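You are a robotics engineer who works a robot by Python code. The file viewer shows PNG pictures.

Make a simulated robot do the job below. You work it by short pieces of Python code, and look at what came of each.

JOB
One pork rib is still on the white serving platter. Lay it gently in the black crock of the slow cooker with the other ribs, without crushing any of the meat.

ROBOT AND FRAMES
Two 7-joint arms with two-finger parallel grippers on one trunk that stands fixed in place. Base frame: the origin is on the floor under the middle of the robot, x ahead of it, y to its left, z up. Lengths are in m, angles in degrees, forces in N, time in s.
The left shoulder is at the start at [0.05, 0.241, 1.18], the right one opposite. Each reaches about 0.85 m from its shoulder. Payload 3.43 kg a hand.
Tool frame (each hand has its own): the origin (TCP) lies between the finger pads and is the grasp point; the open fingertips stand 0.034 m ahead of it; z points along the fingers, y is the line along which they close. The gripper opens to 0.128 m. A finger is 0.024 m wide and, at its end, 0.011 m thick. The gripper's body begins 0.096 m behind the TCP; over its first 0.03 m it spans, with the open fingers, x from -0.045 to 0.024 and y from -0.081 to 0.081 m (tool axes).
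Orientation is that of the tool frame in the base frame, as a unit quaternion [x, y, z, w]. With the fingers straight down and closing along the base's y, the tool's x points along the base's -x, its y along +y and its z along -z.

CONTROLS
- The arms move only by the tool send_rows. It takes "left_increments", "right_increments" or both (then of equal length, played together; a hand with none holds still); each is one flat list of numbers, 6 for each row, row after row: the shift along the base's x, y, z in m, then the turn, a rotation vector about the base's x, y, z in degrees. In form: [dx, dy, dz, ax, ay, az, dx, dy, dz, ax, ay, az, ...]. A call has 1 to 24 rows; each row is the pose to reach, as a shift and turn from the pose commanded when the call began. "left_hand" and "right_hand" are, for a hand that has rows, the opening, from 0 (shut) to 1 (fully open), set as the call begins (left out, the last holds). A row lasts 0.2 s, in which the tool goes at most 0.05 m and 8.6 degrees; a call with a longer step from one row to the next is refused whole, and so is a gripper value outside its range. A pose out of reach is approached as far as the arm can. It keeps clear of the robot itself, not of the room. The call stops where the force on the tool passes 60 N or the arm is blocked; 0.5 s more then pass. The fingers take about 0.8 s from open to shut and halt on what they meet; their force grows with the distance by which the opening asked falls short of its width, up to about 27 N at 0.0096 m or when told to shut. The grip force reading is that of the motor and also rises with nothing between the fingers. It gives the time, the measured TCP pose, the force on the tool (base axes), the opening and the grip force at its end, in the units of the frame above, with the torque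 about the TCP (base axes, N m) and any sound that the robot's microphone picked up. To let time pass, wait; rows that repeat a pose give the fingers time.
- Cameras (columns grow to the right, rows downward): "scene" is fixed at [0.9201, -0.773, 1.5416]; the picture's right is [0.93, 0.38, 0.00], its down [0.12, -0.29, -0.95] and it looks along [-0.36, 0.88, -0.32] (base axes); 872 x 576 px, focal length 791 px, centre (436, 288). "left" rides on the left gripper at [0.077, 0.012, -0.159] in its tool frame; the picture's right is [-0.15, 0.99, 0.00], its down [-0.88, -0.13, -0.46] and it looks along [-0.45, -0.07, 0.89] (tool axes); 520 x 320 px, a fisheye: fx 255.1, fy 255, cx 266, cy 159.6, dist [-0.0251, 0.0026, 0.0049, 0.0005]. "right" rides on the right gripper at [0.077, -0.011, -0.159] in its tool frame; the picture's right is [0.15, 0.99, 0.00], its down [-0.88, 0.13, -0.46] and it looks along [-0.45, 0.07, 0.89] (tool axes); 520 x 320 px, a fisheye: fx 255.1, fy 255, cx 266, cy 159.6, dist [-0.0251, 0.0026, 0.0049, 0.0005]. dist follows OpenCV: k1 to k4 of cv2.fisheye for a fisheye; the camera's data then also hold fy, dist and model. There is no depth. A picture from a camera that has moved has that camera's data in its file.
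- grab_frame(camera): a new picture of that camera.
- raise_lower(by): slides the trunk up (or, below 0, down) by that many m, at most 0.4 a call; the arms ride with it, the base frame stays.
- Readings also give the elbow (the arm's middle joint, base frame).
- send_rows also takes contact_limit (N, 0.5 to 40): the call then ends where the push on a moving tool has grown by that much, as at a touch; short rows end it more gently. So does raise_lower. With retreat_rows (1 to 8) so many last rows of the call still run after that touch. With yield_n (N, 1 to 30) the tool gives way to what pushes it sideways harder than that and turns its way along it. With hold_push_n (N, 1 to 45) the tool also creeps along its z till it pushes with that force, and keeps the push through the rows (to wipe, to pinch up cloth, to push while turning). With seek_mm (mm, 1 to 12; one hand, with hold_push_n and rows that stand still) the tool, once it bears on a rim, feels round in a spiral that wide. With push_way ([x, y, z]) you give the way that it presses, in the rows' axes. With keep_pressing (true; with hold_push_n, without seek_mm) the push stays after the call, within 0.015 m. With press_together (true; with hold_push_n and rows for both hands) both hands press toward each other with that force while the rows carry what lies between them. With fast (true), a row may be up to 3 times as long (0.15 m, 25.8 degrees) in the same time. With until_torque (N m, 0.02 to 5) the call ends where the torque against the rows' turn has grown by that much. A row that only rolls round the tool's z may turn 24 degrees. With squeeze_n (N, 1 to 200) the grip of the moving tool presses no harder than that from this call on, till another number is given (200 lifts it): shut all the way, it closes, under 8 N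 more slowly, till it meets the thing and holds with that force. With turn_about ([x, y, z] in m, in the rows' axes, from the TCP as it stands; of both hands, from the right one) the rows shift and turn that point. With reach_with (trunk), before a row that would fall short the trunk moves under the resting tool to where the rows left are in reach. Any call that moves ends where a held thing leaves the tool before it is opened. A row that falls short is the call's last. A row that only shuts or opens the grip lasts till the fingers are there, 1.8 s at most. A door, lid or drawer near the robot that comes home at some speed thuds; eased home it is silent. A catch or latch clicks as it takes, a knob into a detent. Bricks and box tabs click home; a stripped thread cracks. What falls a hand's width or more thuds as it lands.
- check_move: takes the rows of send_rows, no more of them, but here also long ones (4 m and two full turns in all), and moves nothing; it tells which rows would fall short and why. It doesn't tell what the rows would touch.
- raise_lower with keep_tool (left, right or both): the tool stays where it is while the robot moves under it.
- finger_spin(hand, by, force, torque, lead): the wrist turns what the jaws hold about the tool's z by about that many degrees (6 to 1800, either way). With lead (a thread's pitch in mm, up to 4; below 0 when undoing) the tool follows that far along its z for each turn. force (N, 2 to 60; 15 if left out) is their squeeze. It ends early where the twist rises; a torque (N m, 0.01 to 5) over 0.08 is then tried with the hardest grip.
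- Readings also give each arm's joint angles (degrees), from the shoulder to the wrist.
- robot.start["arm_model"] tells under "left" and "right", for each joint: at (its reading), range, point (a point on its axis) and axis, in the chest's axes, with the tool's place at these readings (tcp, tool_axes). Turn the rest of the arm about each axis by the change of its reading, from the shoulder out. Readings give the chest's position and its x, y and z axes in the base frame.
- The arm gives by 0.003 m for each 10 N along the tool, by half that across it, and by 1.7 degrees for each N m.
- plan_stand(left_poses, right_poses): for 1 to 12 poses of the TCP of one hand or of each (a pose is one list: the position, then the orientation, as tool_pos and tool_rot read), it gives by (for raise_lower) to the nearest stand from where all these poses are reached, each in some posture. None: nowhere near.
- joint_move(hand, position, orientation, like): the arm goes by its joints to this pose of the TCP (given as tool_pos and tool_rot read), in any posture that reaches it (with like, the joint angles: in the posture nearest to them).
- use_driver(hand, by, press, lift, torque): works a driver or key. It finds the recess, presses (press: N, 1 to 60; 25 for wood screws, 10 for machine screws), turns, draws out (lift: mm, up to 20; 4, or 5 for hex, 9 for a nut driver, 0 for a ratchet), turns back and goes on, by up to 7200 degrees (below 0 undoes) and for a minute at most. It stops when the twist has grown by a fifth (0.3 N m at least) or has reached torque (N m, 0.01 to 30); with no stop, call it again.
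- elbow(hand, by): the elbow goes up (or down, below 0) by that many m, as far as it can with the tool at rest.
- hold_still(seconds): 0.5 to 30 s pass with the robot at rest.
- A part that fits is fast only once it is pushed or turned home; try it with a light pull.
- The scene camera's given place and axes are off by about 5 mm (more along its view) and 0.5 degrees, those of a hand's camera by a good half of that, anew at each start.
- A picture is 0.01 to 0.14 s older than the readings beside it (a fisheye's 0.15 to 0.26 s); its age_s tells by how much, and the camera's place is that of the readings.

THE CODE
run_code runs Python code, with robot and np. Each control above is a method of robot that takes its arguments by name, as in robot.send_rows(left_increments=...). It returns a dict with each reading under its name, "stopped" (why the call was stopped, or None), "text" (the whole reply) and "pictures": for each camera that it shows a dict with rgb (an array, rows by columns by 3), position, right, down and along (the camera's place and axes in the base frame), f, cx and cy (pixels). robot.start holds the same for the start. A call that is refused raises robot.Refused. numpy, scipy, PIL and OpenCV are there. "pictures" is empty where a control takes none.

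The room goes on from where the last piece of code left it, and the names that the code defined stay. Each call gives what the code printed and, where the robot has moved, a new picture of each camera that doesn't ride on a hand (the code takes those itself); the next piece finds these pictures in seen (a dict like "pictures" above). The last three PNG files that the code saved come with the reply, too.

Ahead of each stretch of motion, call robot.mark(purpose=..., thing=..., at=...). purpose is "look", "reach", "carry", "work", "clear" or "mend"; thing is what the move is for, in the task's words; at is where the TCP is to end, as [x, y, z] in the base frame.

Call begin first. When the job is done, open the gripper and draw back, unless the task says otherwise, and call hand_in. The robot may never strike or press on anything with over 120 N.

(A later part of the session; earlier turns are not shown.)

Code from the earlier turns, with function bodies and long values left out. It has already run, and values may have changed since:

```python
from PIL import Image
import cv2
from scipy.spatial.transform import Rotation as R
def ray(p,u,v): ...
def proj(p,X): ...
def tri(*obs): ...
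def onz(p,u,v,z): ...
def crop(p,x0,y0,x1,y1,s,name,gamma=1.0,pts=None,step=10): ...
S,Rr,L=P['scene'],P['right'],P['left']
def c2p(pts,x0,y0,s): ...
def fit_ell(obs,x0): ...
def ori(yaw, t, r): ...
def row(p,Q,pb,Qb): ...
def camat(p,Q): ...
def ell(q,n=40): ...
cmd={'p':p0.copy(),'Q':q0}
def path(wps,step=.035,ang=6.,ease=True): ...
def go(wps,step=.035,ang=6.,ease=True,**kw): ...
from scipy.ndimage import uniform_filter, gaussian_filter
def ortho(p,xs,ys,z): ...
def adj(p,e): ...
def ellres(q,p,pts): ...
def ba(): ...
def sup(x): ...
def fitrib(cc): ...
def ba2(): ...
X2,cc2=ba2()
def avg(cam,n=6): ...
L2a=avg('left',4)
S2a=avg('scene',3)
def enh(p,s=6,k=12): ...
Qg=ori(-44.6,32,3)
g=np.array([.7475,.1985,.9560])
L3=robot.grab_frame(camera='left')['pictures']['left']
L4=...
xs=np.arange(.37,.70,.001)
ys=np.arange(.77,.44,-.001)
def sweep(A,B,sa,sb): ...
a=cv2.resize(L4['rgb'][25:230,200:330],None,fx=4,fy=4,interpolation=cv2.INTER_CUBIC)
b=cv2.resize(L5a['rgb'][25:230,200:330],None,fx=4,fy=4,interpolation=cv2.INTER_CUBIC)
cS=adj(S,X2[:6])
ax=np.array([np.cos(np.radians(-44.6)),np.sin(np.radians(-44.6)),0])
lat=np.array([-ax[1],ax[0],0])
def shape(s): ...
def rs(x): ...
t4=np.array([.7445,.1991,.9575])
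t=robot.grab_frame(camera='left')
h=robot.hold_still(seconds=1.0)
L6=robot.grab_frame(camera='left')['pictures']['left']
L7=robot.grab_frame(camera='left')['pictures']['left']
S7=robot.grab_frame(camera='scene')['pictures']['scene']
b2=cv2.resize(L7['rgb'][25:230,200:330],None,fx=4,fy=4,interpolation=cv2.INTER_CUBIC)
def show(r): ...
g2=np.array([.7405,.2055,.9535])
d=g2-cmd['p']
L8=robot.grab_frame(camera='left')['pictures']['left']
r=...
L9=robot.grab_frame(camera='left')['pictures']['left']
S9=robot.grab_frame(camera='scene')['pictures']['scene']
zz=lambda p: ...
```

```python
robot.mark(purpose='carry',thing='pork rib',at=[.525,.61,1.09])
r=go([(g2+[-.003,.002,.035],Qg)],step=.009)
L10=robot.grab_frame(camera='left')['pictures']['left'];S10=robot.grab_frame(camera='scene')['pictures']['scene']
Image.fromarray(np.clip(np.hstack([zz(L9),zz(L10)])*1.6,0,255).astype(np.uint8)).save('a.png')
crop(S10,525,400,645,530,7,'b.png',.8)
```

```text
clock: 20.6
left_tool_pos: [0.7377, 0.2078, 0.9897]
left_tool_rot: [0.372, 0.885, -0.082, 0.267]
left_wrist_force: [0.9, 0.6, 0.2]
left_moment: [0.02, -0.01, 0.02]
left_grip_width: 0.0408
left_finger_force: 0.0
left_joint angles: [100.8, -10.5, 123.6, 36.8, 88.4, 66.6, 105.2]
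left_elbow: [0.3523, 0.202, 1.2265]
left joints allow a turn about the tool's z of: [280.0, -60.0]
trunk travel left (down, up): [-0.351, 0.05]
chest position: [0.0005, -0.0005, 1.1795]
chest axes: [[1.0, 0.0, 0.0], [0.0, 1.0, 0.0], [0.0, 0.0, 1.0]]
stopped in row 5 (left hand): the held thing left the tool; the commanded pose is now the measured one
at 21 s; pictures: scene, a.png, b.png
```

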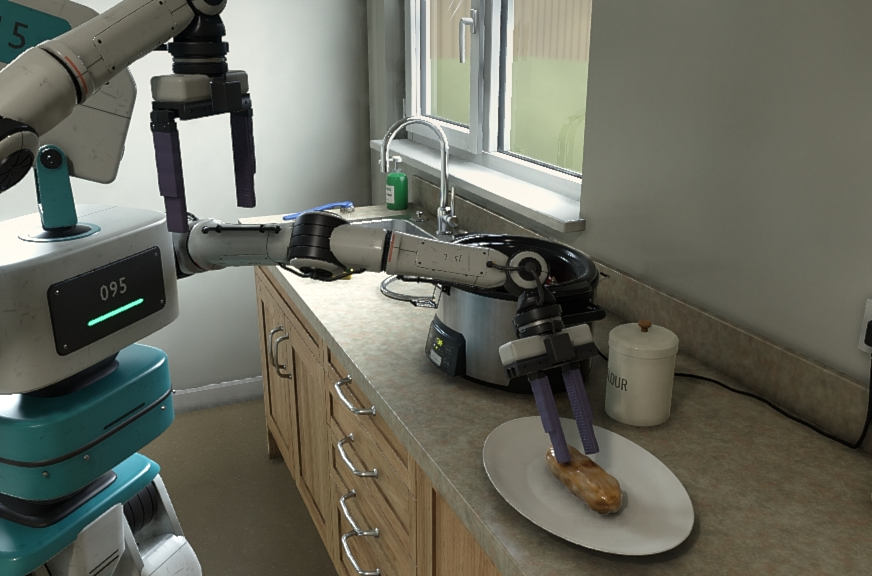

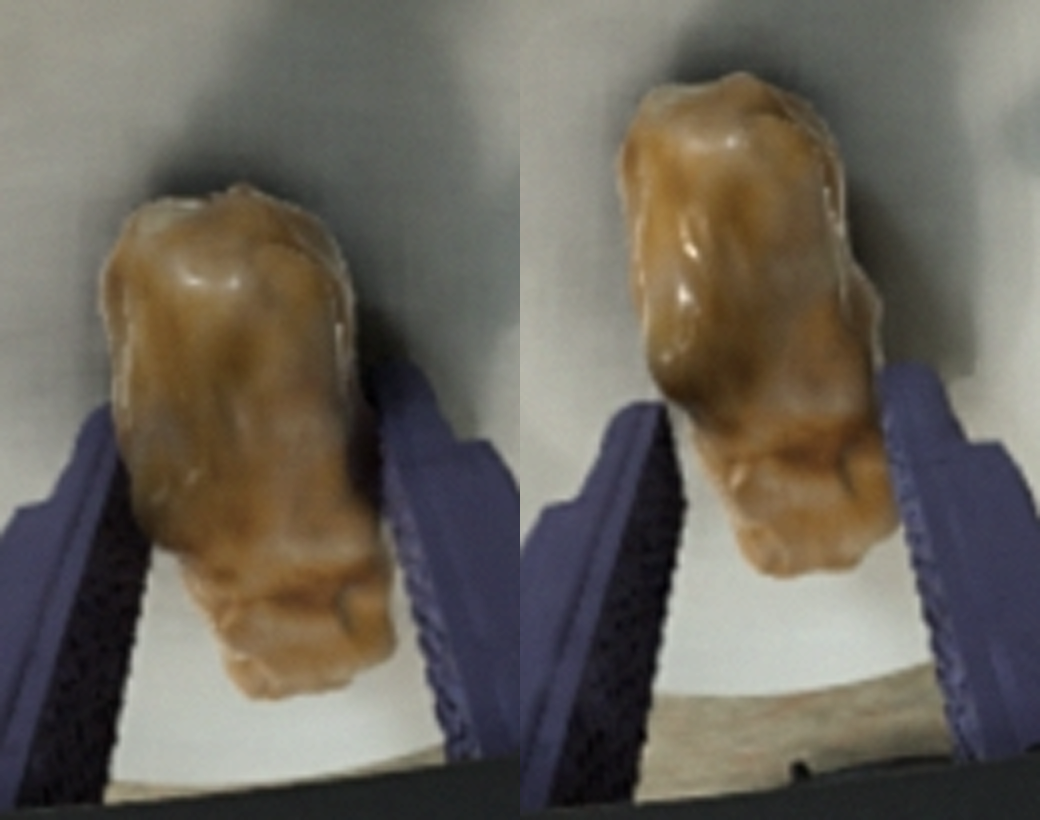

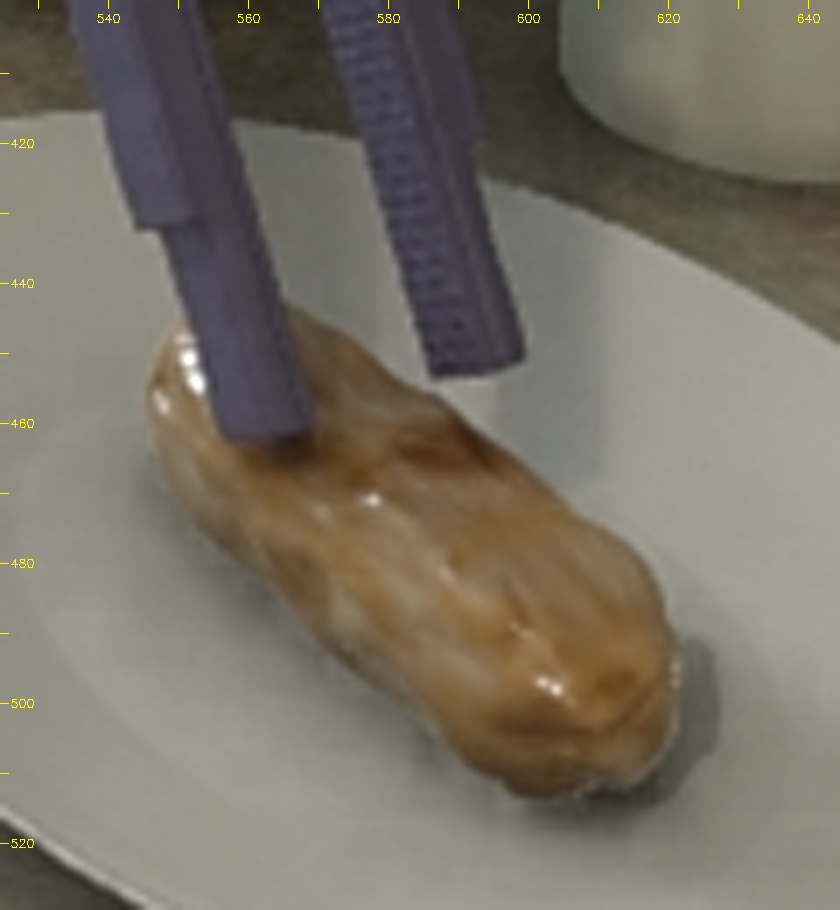

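```python
def outline(p,box,thr):
    x0,y0,x1,y1=box;im=cv2.resize(p['rgb'][y0:y1,x0:x1],None,fx=4,fy=4,interpolation=cv2.INTER_CUBIC).astype(float)
    im=gaussian_filter(im,(2,2,0));m=((im[...,0]-im[...,2])/(im[...,0]+5)>thr).astype(np.uint8)
    m=cv2.morphologyEx(m,cv2.MORPH_CLOSE,np.ones((15,15)))
    c=max(cv2.findContours(m,cv2.RETR_EXTERNAL,cv2.CHAIN_APPROX_NONE)[0],key=cv2.contourArea)[:,0]
    return np.array(c2p(c,x0,y0,4))
def pose2d(p,e,box,thr=.25):
    o=outline(p,box,thr);c=adj(p,e);W=np.array([onz(c,u,v,.935)[:2] for u,v in o[::3]])
    m=cv2.moments((W*1000).astype(np.float32));cx,cy=m['m10']/m['m00']/1000,m['m01']/m['m00']/1000
    d=np.array([cx-.758,cy-.1895,0])
    return round(d@ax,4),round(d@lat,4),round(np.degrees(.5*np.arctan2(2*m['mu11'],m['mu20']-m['mu02'])),1)
for n,p in [('S',S),('S2',S2a),('S10',S10)]:print(n,pose2d(p,X2[:6],(535,430,635,525)))
for n,p in [('L2',L2a),('L3',L3),('L4',L4),('L7',L7),('L8',L8),('L9',L9),('L10',L10)]:print(n,pose2d(p,X2[12:18],(200,25,330,230)))
```

```text
S (np.float64(-0.0006), np.float64(0.0001), np.float64(-52.9))
S2 (np.float64(-0.0006), np.float64(0.0001), np.float64(-53.0))
S10 (np.float64(0.0094), np.float64(0.0001), np.float64(-51.6))
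L2 (np.float64(0.0037), np.float64(-0.0005), np.float64(-44.3))
L3 (np.float64(0.0125), np.float64(-0.0001), np.float64(-45.2))
L4 (np.float64(0.0126), np.float64(-0.0002), np.float64(-44.9))
L7 (np.float64(0.0142), np.float64(0.0003), np.float64(-44.4))
L8 (np.float64(0.0125), np.float64(-0.0004), np.float64(-44.4))
L9 (np.float64(0.0168), np.float64(-0.0016), np.float64(-43.8))
L10 (np.float64(0.007), np.float64(0.0011), np.float64(-43.0))
at 21 s; pictures: none, as the robot has not moved
```

```python
g3=np.array([.7428,.2027,.9525]);Qg=ori(-44,32,3)
robot.mark(purpose='mend',thing='pork rib',at=g3.tolist())
rows=path([(g3,Qg)],step=.01)
r=robot.send_rows(left_increments=[0]*6+rows.ravel().tolist(),left_hand=.52);show(r);cmd['p']=g3;cmd['Q']=Qg
L11=robot.grab_frame(camera='left')['pictures']['left']
if not r['stopped'] and np.linalg.norm(r['left_wrist_force'])<2.5:
    r=robot.send_rows(left_increments=[0]*6,left_hand=0,squeeze_n=12);show(r)
L12=robot.grab_frame(camera='left')['pictures']['left'];S12=robot.grab_frame(camera='scene')['pictures']['scene']
Image.fromarray(np.clip(np.hstack([zz(L11),zz(L12),zz(L4)])*1.6,0,255).astype(np.uint8)).save('a.png')
crop(S12,535,430,635,525,8,'b.png',.8)
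print('shift along',(np.array(r['left_tool_pos'])-t4)@ax)
```

```text
clock: 23.2
left_tool_pos: [0.743, 0.2029, 0.9532]
left_tool_rot: [0.367, 0.888, -0.08, 0.266]
left_wrist_force: [0.4, -0.6, 2.3]
left_moment: [-0.07, -0.04, 0.02]
left_grip_width: 0.0665
left_finger_force: 0.1
left_joint angles: [95.9, -9.0, 123.6, 31.8, 88.9, 63.3, 107.0]
left_elbow: [0.359, 0.2074, 1.201]
clock: 25.3
left_tool_pos: [0.7432, 0.2041, 0.9523]
left_tool_rot: [0.365, 0.89, -0.081, 0.263]
left_wrist_force: [0.1, 0.3, 2.5]
left_mean force: [-0.15, -0.22, 2.11]
left_moment: [-0.03, -0.04, 0.01]
left_grip_width: 0.0425
left_finger_force: 10.5
left_joint angles: [95.8, -8.9, 123.2, 31.2, 88.5, 63.5, 108.1]
left_elbow: [0.3545, 0.2105, 1.2]
shift along -0.004436399124764167
at 25 s; pictures: scene, a.png, b.png
```

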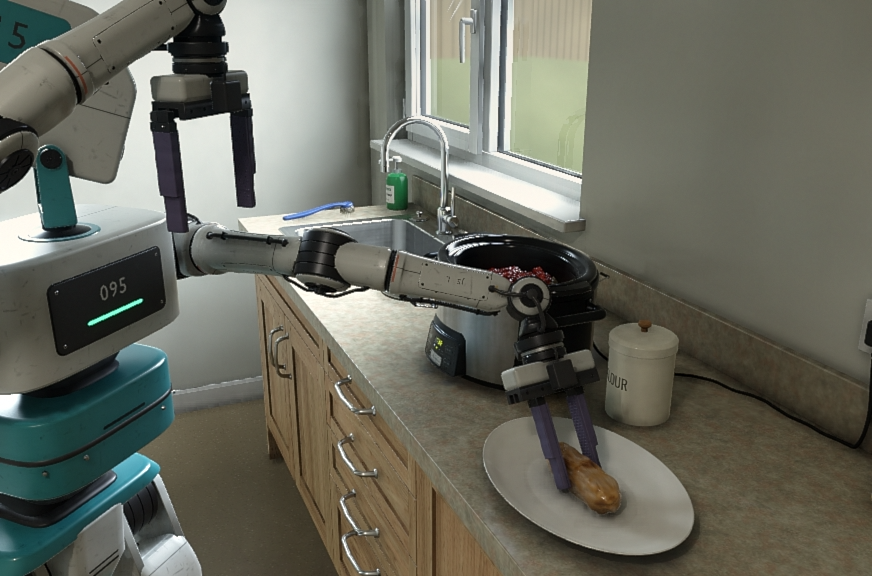

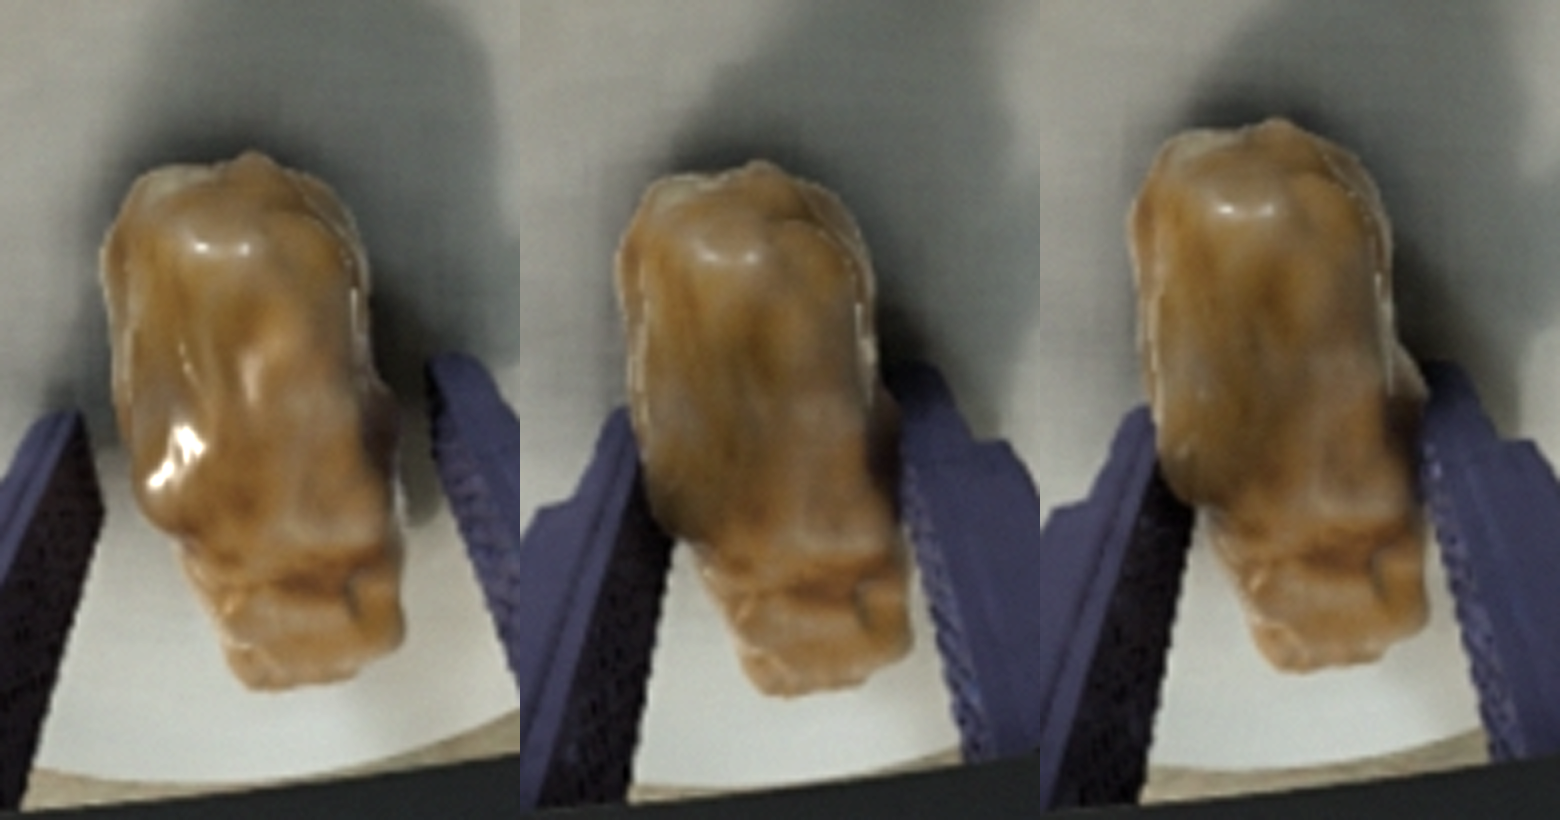

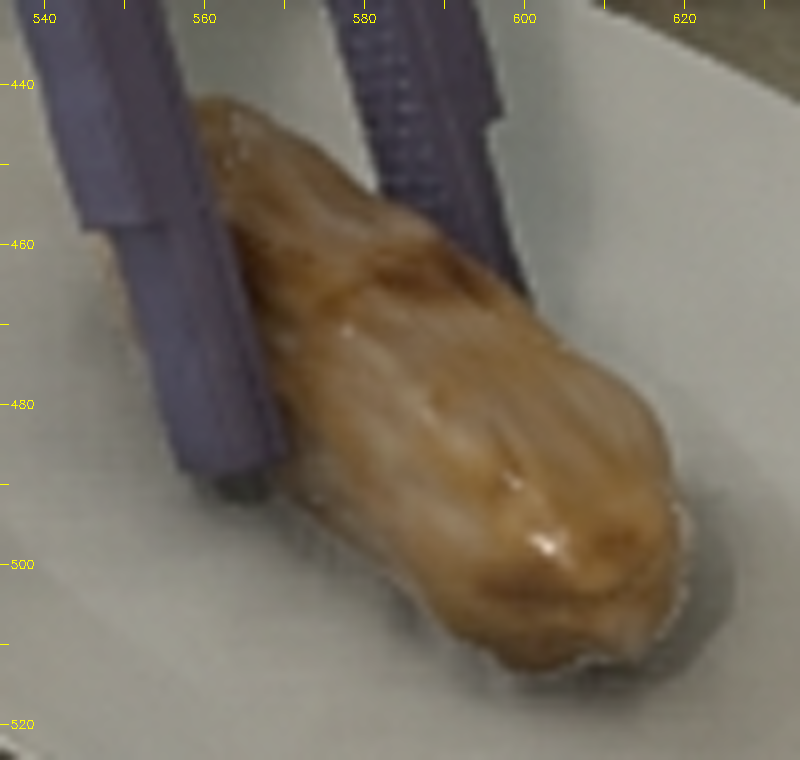

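```python
robot.mark(purpose='carry',thing='pork rib',at=[.525,.61,1.09])
r=go([(g3+[-.002,.002,.032],Qg)],step=.008)
L13=robot.grab_frame(camera='left')['pictures']['left'];S13=robot.grab_frame(camera='scene')['pictures']['scene']
Image.fromarray(np.clip(np.hstack([zz(L12),zz(L13)])*1.6,0,255).astype(np.uint8)).save('a.png')
crop(S13,525,400,645,530,7,'b.png',.8)
```

```text
clock: 26.9
left_tool_pos: [0.7401, 0.2047, 0.9846]
left_tool_rot: [0.365, 0.89, -0.079, 0.26]
left_wrist_force: [-0.6, -0.8, -2.5]
left_moment: [0.06, 0.04, 0.0]
left_grip_width: 0.0417
left_finger_force: 10.1
left_joint angles: [99.4, -10.0, 122.5, 33.8, 88.0, 66.4, 108.4]
left_elbow: [0.3561, 0.2048, 1.2181]
left joints allow a turn about the tool's z of: [280.0, -60.0]
trunk travel left (down, up): [-0.351, 0.05]
chest position: [0.0008, -0.0004, 1.1795]
chest axes: [[1.0, 0.0, -0.0003], [0.0, 1.0, -0.0001], [0.0003, 0.0001, 1.0]]
at 27 s; pictures: scene, a.png, b.png
```

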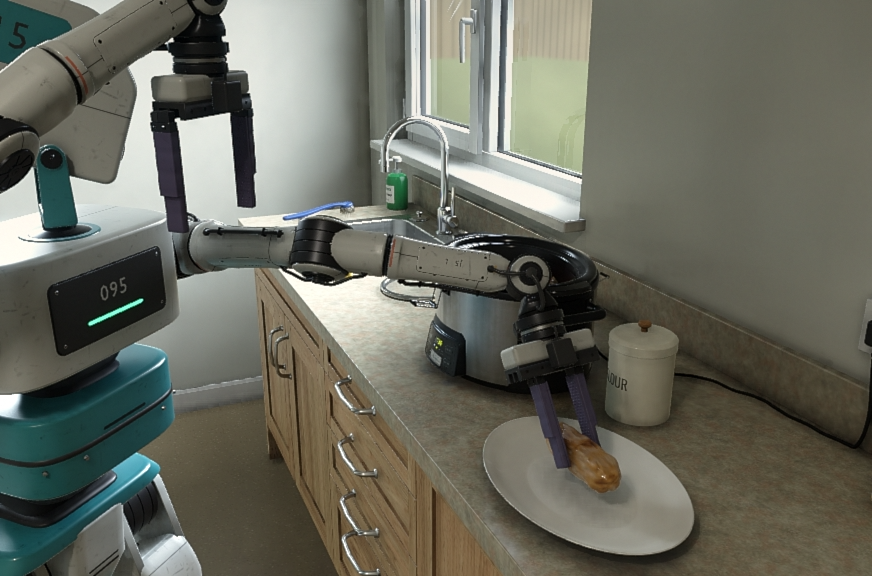

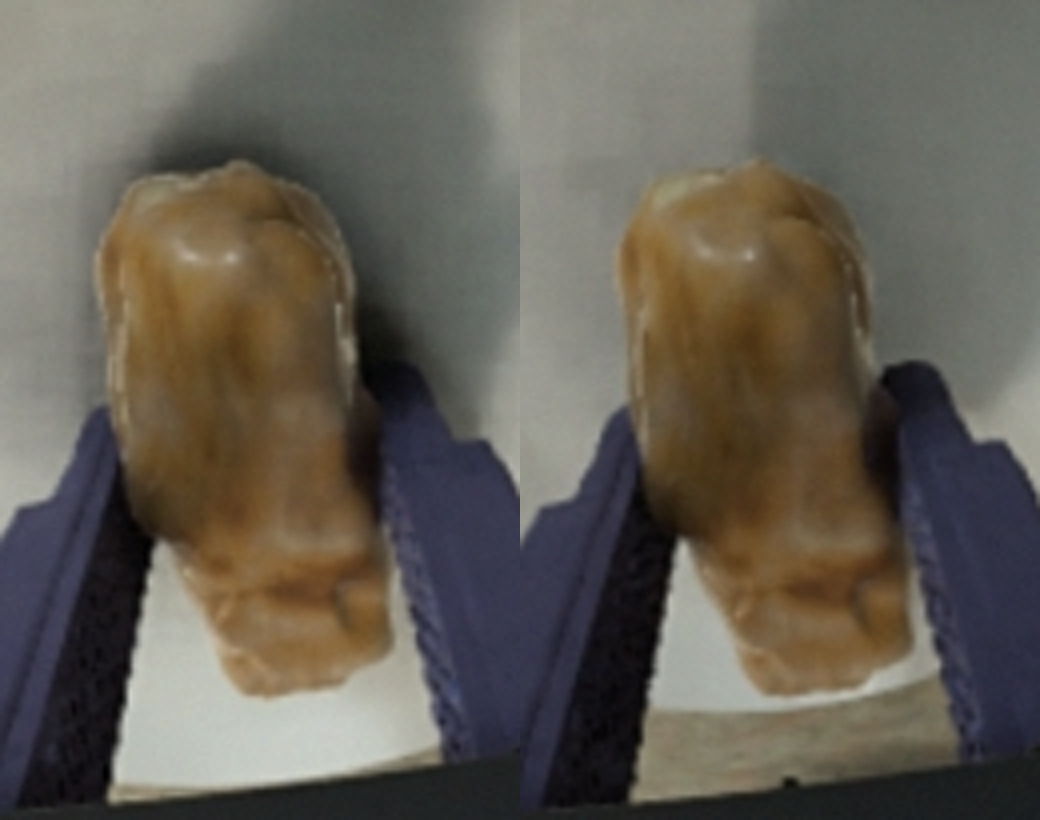

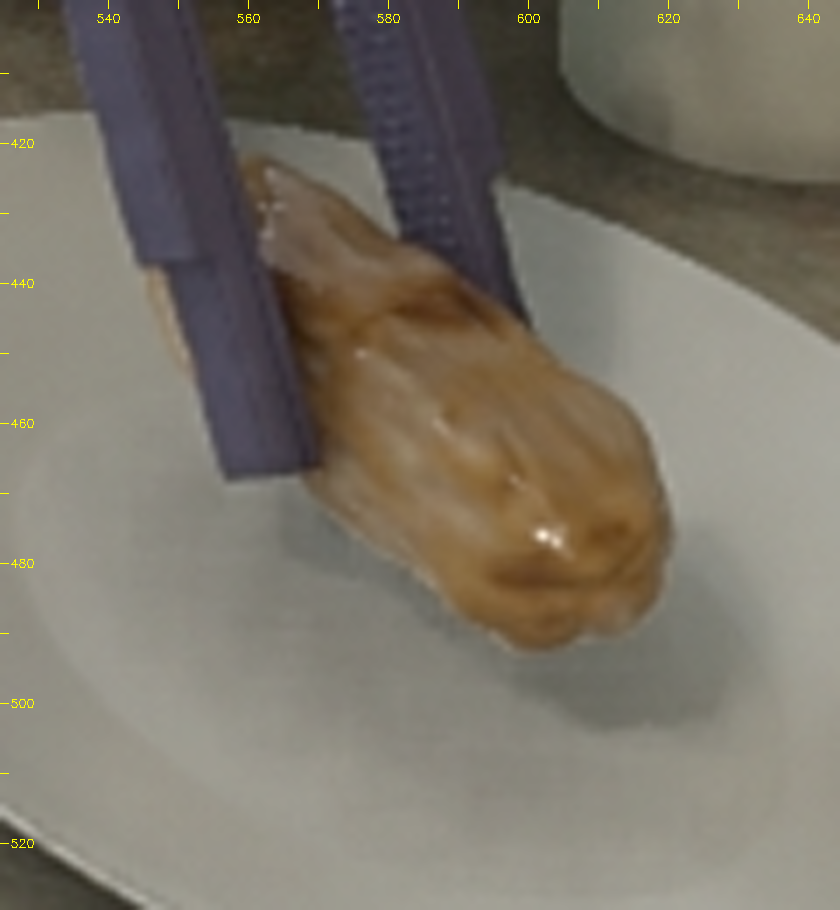

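```python
Qp=ori(-36,31,3);hov=np.array([.518,.612,1.172])
wps=[([.728,.225,1.10],ori(-43,32,3)),([.68,.32,1.205],ori(-41,32,3)),([.565,.535,1.21],ori(-37,31,3)),(hov,Qp)]
rows=path(wps,step=.03);print(len(rows),np.linalg.norm(np.diff(np.r_[np.zeros((1,6)),rows][:,:3],axis=0),axis=1).round(3))
ck=robot.check_move(left_increments=rows.ravel().tolist())['text'];print(ck)
if 'every row' in ck:
    robot.mark(purpose='carry',thing='pork rib',at=[.518,.612,1.10])
    r=go(wps,step=.03)
    L14=robot.grab_frame(camera='left')['pictures']['left'];S14=robot.grab_frame(camera='scene')['pictures']['scene']
    Image.fromarray(np.clip(np.hstack([zz(L13),zz(L14)])*1.5,0,255).astype(np.uint8)).save('a.png')
    crop(L14,0,0,520,320,2,'b.png',.7,step=20)
    crop(S14,410,100,630,330,4,'c.png',.7)
```

```text
24 [0.016 0.018 0.021 0.022 0.023 0.024 0.028 0.033 0.034 0.032 0.027 0.028
 0.031 0.032 0.033 0.032 0.031 0.028 0.026 0.023 0.022 0.021 0.018 0.015]
every row is in reach
clock: 32.2
left_tool_pos: [0.5154, 0.6122, 1.1717]
left_tool_rot: [0.304, 0.915, -0.059, 0.259]
left_wrist_force: [-0.1, 0.6, -2.3]
left_moment: [0.03, 0.05, 0.0]
left_grip_width: 0.0417
left_finger_force: 10.3
left_joint angles: [125.2, 32.1, 108.2, 31.5, 74.5, 98.0, 85.7]
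left_elbow: [0.2616, 0.4212, 1.3189]
left joints allow a turn about the tool's z of: [260.0, -80.0]
trunk travel left (down, up): [-0.351, 0.05]
chest position: [0.0006, -0.0004, 1.1792]
chest axes: [[1.0, 0.0, -0.0001], [0.0, 1.0, -0.0001], [0.0001, 0.0001, 1.0]]
at 32 s; pictures: scene, a.png, b.png, c.png
```

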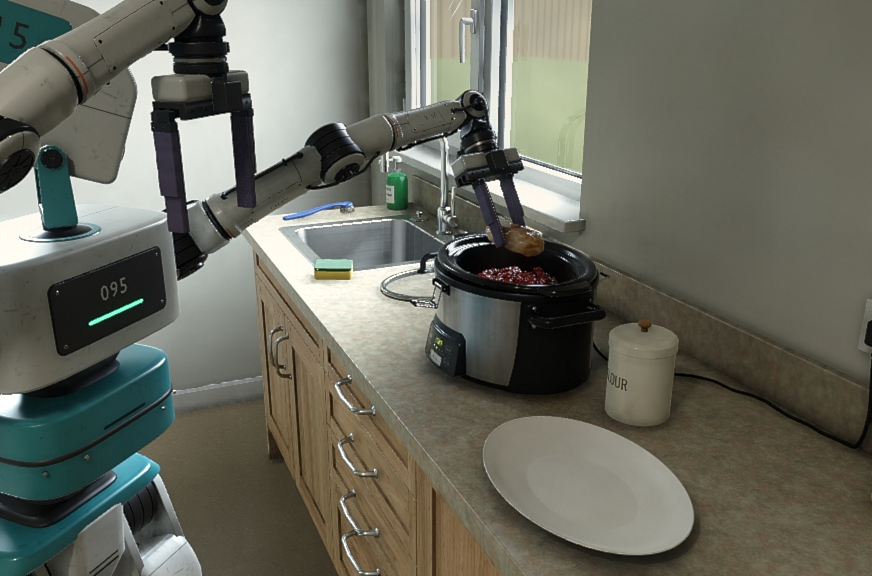

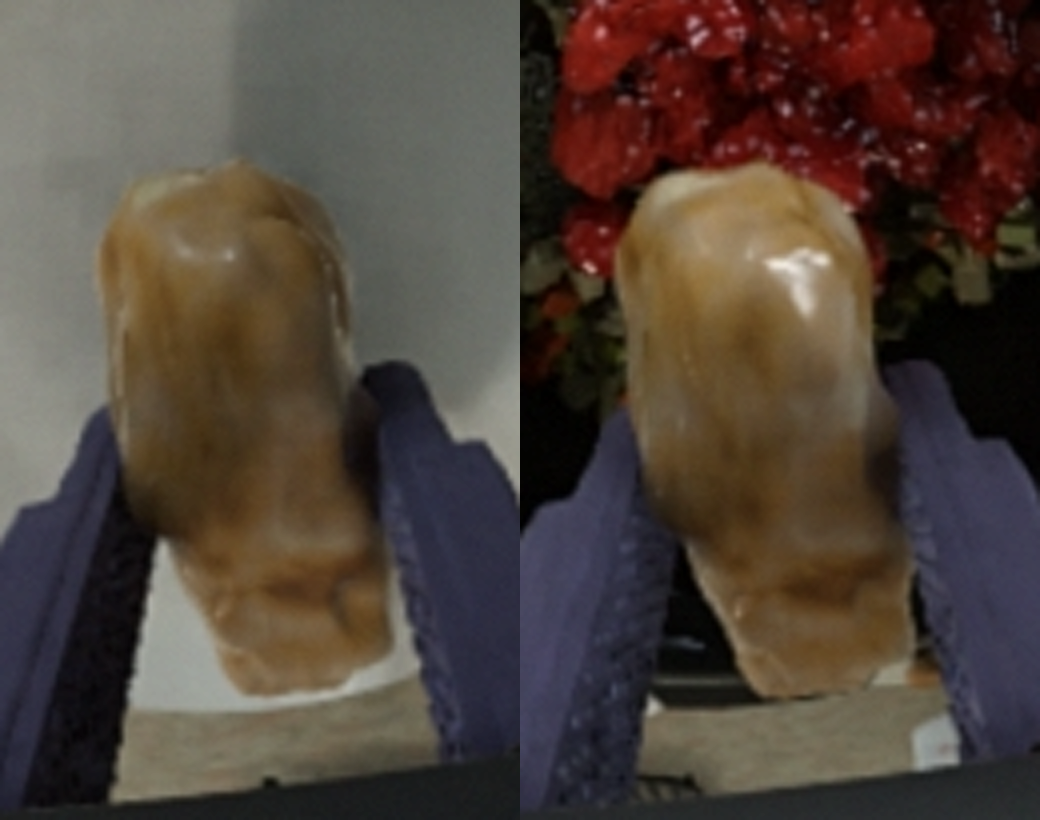

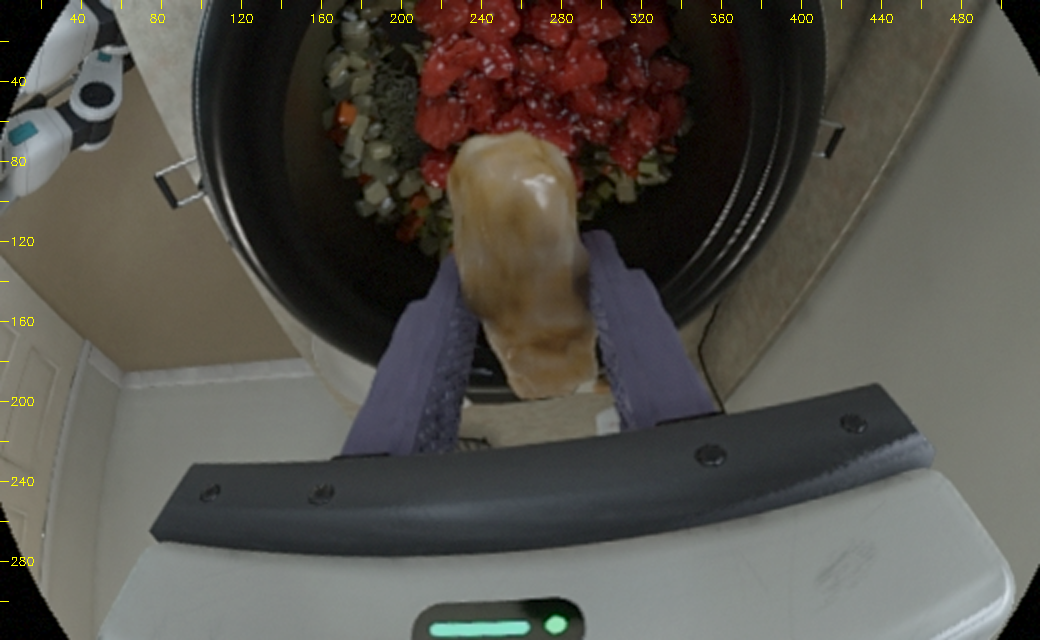

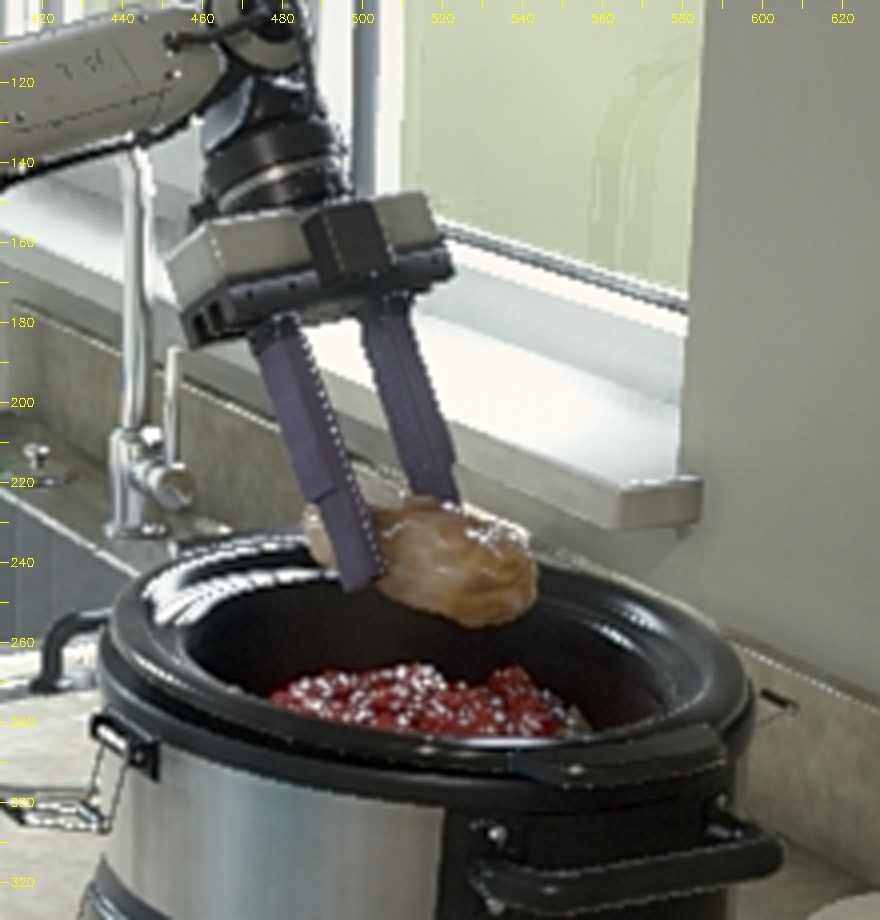

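```python
L14a=avg('left',3);c14=adj(L14a,X2[12:18])
zs=np.arange(1.0,1.095,.002)
def sweep2(A,B):
    sc=[]
    for z in zs:
        ft=[]
        for p in (A,B):
            a=gaussian_filter(ortho(p,xs,ys,z).astype(float),(1.6,1.6,0))+6
            a=np.stack([np.log(a[...,0]),.6*np.log(a[...,0]/a[...,1])],-1);ft.append(a-gaussian_filter(a,(9,9,0)))
        a,b=ft;u=lambda x:gaussian_filter(x.sum(2),8)
        sc.append(u(a*b)/np.sqrt(u(a*a)*u(b*b)+1e-7))
    sc=np.array(sc);return zs[sc.argmax(0)],sc.max(0)
Z,C=sweep2(c14,cc2['L1'])
im=cv2.resize((255*(ortho(c14,xs,ys,1.055)/255.)**.6).astype(np.uint8),None,fx=3,fy=3)
for i in range(0,len(ys),12):
    for j in range(0,len(xs),12):
        if C[i,j]>.4:cv2.putText(im,'%d'%round(Z[i,j]*1000-1000),(j*3-8,i*3+4),0,.45,(0,255,255),1)
tx=lambda E:np.c_[(E[:,0]-.37)*3000,(.77-E[:,1])*3000].astype(np.int32)
cv2.polylines(im,[tx(ell(X2[24:30]))],True,(0,255,0),1)
cv2.polylines(im,[tx(ell([.533,.600,1,.075,.023,np.radians(-36)]))],True,(255,255,0),1)
Image.fromarray(im).save('a.png')
crop(L14a,60,0,440,220,3,'b.png',.5,pts=proj(c14,ell(X2[24:30],80)),step=20)
```

```text
at 32 s; pictures: a.png, b.png
```

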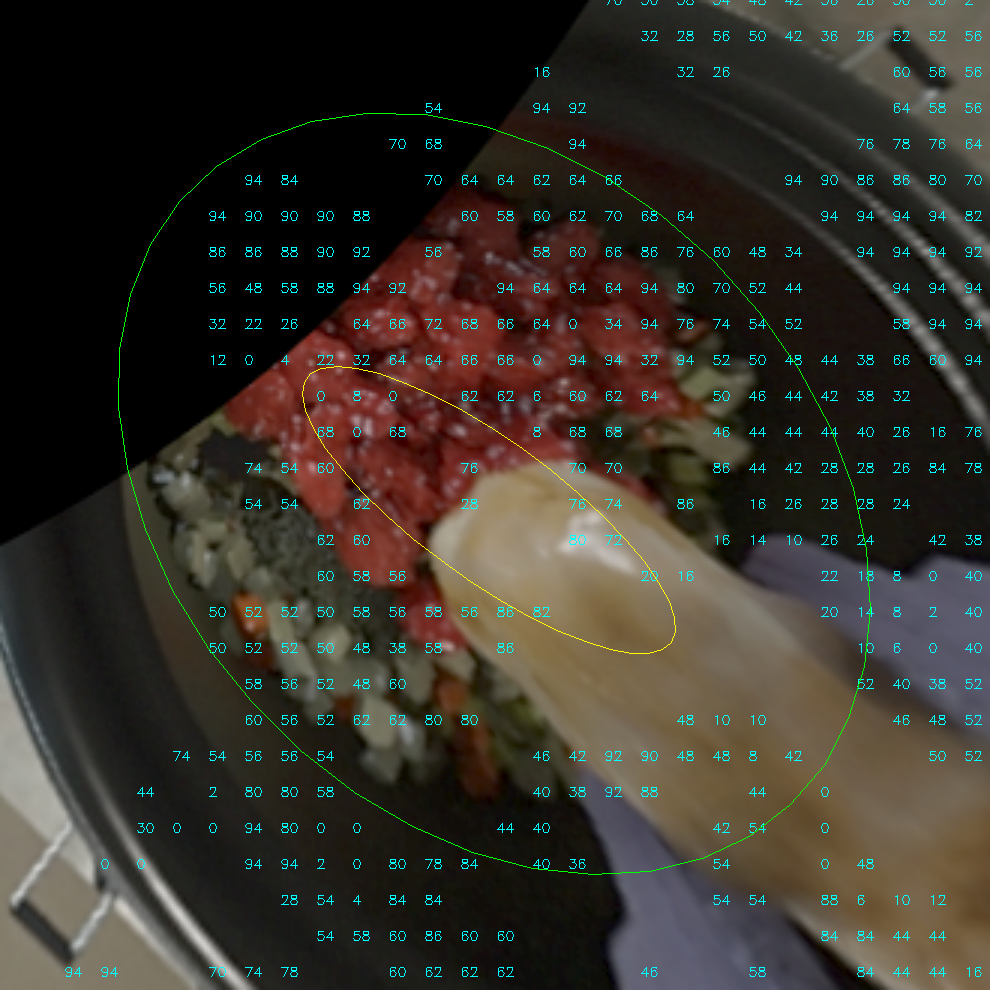

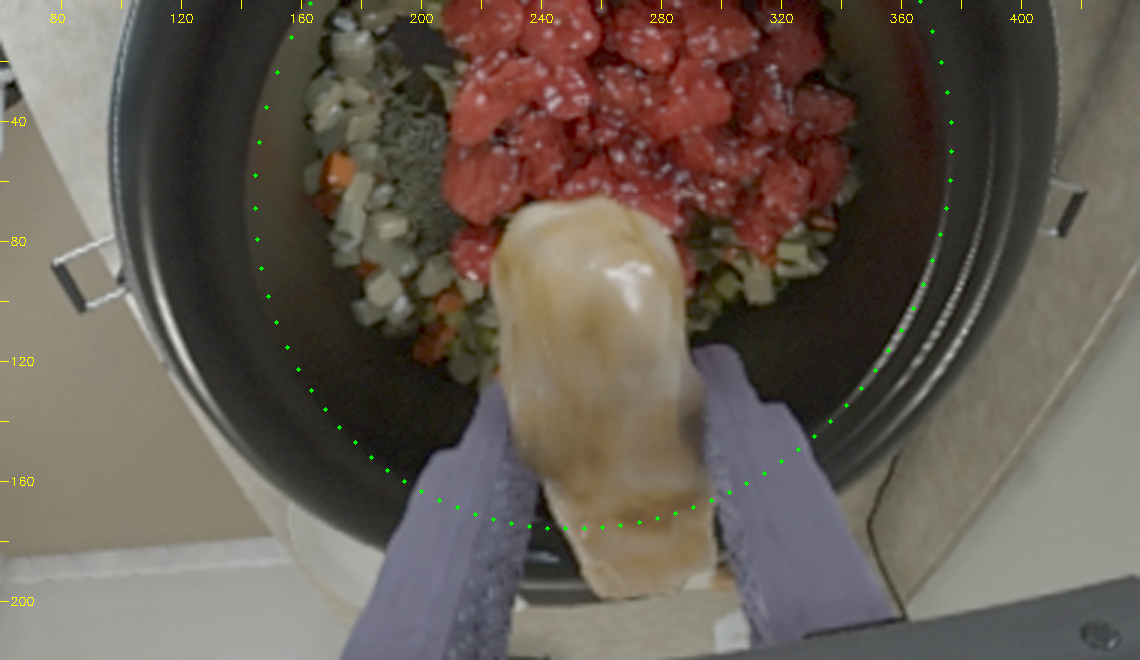

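```python
robot.mark(purpose='carry',thing='pork rib',at=[.517,.618,1.10])
r=go([([.517,.618,1.122],Qp)],step=.014)
if not r['stopped']:
    rows=np.zeros((24,6));rows[:,2]=-.0018*np.arange(1,25)
    r=robot.send_rows(left_increments=rows.ravel().tolist(),contact_limit=2);show(r)
    if r['stopped']: cmd['p']=np.array(r['left_tool_pos']);cmd['Q']=R.from_quat(r['left_tool_rot'])
    else: cmd['p']=cmd['p']+rows[-1,:3]
L15=robot.grab_frame(camera='left')['pictures']['left'];S15=robot.grab_frame(camera='scene')['pictures']['scene']
Image.fromarray(np.clip(np.hstack([zz(L14),zz(L15)])*1.4,0,255).astype(np.uint8)).save('a.png')
crop(L15,0,0,520,320,2,'b.png',.7,step=20)
crop(S15,410,140,630,330,4,'c.png',.7)
```

```text
clock: 33.6
left_tool_pos: [0.515, 0.6187, 1.1218]
left_tool_rot: [0.304, 0.915, -0.059, 0.259]
left_wrist_force: [0.1, 0.0, -1.4]
left_moment: [0.0, 0.05, -0.01]
left_grip_width: 0.0417
left_finger_force: 10.5
left_joint angles: [121.6, 30.7, 109.9, 39.4, 75.9, 93.5, 79.0]
left_elbow: [0.272, 0.4141, 1.3073]
left joints allow a turn about the tool's z of: [250.0, -90.0]
trunk travel left (down, up): [-0.351, 0.05]
chest position: [0.0006, -0.0003, 1.1792]
chest axes: [[1.0, 0.0, -0.0001], [0.0, 1.0, -0.0002], [0.0001, 0.0002, 1.0]]
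clock: 38.6
left_tool_pos: [0.517, 0.6197, 1.0795]
left_tool_rot: [0.303, 0.915, -0.059, 0.259]
left_wrist_force: [-0.3, 0.0, -1.4]
left_moment: [0.0, 0.06, -0.01]
left_grip_width: 0.0417
left_finger_force: 11.0
left_joint angles: [118.2, 29.7, 112.1, 44.5, 77.5, 89.8, 74.5]
left_elbow: [0.2819, 0.4114, 1.2957]
at 39 s; pictures: scene, a.png, b.png, c.png
```

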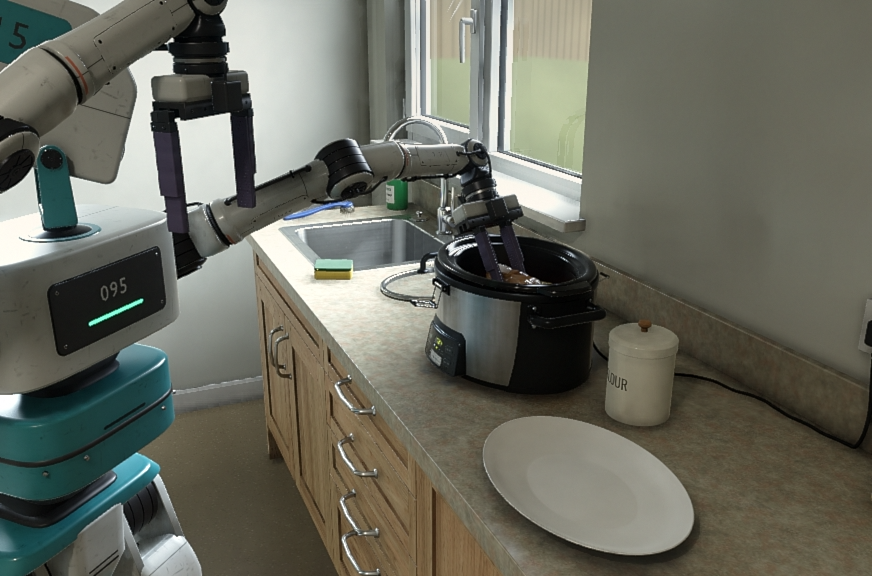

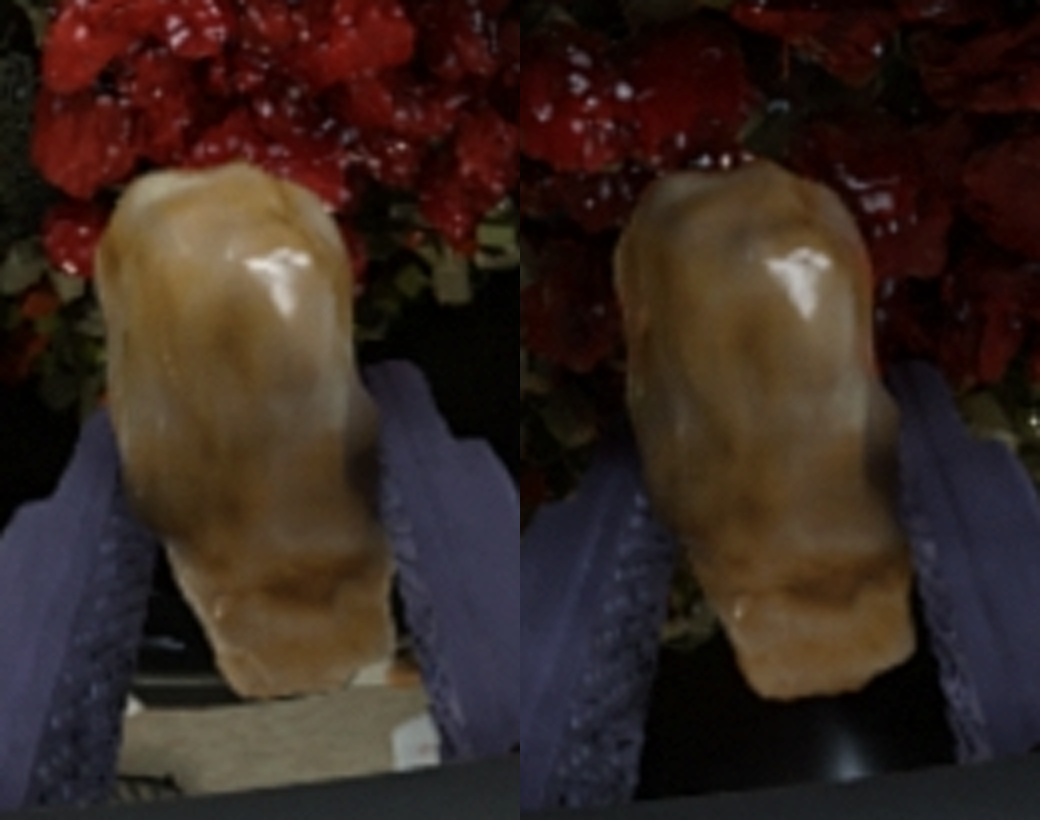

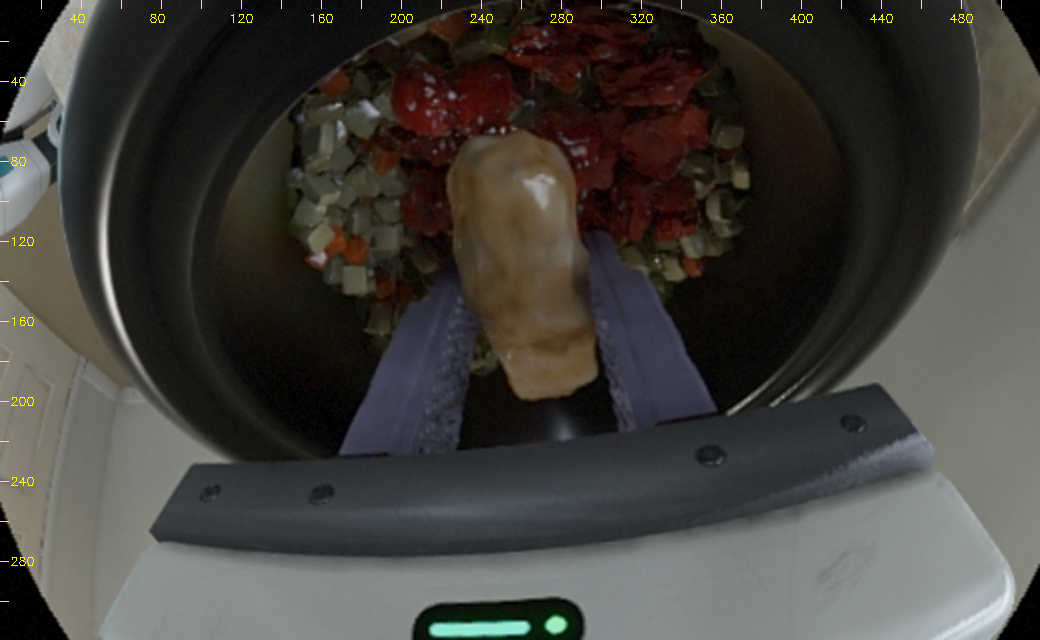

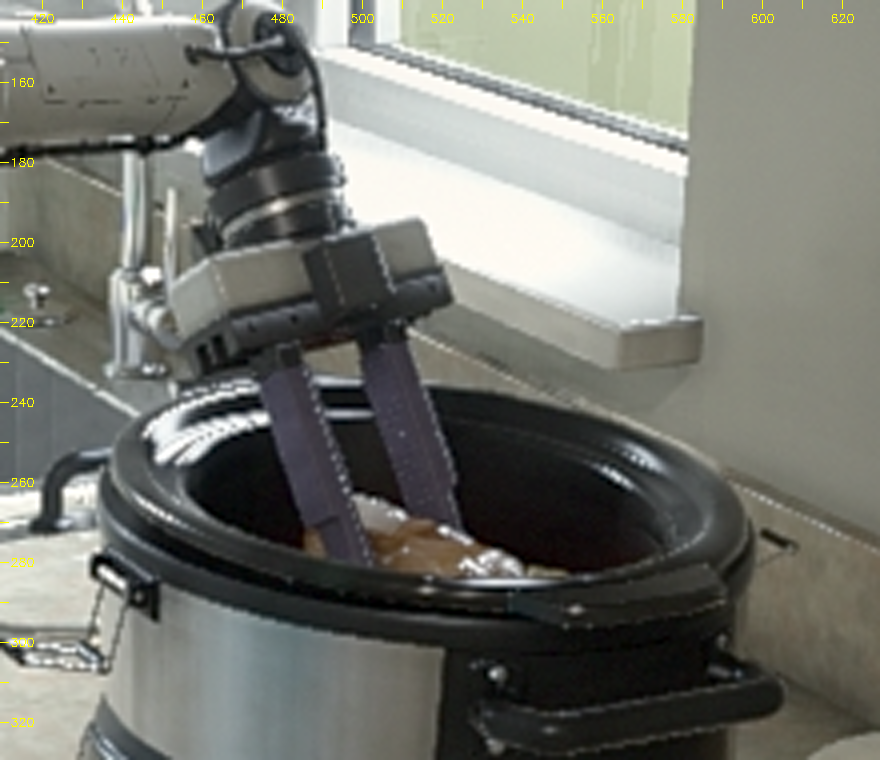

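```python
L15a=avg('left',4);c15=adj(L15a,X2[12:18])
tiles=[ortho(c14,xs,ys,1.052)]+[ortho(c15,xs,ys,z) for z in (1.05,1.035,1.02)]
tiles=[cv2.resize((255*(t/255.)**.5).astype(np.uint8),None,fx=1.8,fy=1.8) for t in tiles]
for t in tiles: cv2.polylines(t,[(tx(ell(X2[24:30]))*.6).astype(np.int32)],True,(0,255,0),1)
Image.fromarray(np.vstack([np.hstack(tiles[:2]),np.hstack(tiles[2:])])).save('a.png')
o15=c2p([(97,3),(70,90),(58,170),(68,260),(100,345),(150,425),(965,20),(980,110),(968,205),(930,290),(880,355)],0,0,2)
o14=c2p([(130,5),(108,130),(118,270),(165,385),(240,485),(330,560),(1040,10),(1060,110),(1045,230),(990,345),(900,450)],60,0,3)
oS=c2p([(140,175),(175,120),(600,88),(720,110),(850,155),(925,215)],410,220,5)
print(fit_ell([(c15,o15),(c14,o14),(cS,oS)],[.535,.605,1.11,.175,.14,-.8]))
crop(L15a,20,0,500,250,2,'b.png',.5,pts=proj(c15,ell(X2[24:30],80)),step=20)
print(c15['position'])
```

```text
(array([ 0.53428777,  0.5961624 ,  1.11525893,  0.18205954,  0.14099529,
       -0.87794316]), np.float64(0.002709916424672881))
[0.40473757 0.71145248 1.17949721]
at 44 s; pictures: a.png, b.png
```

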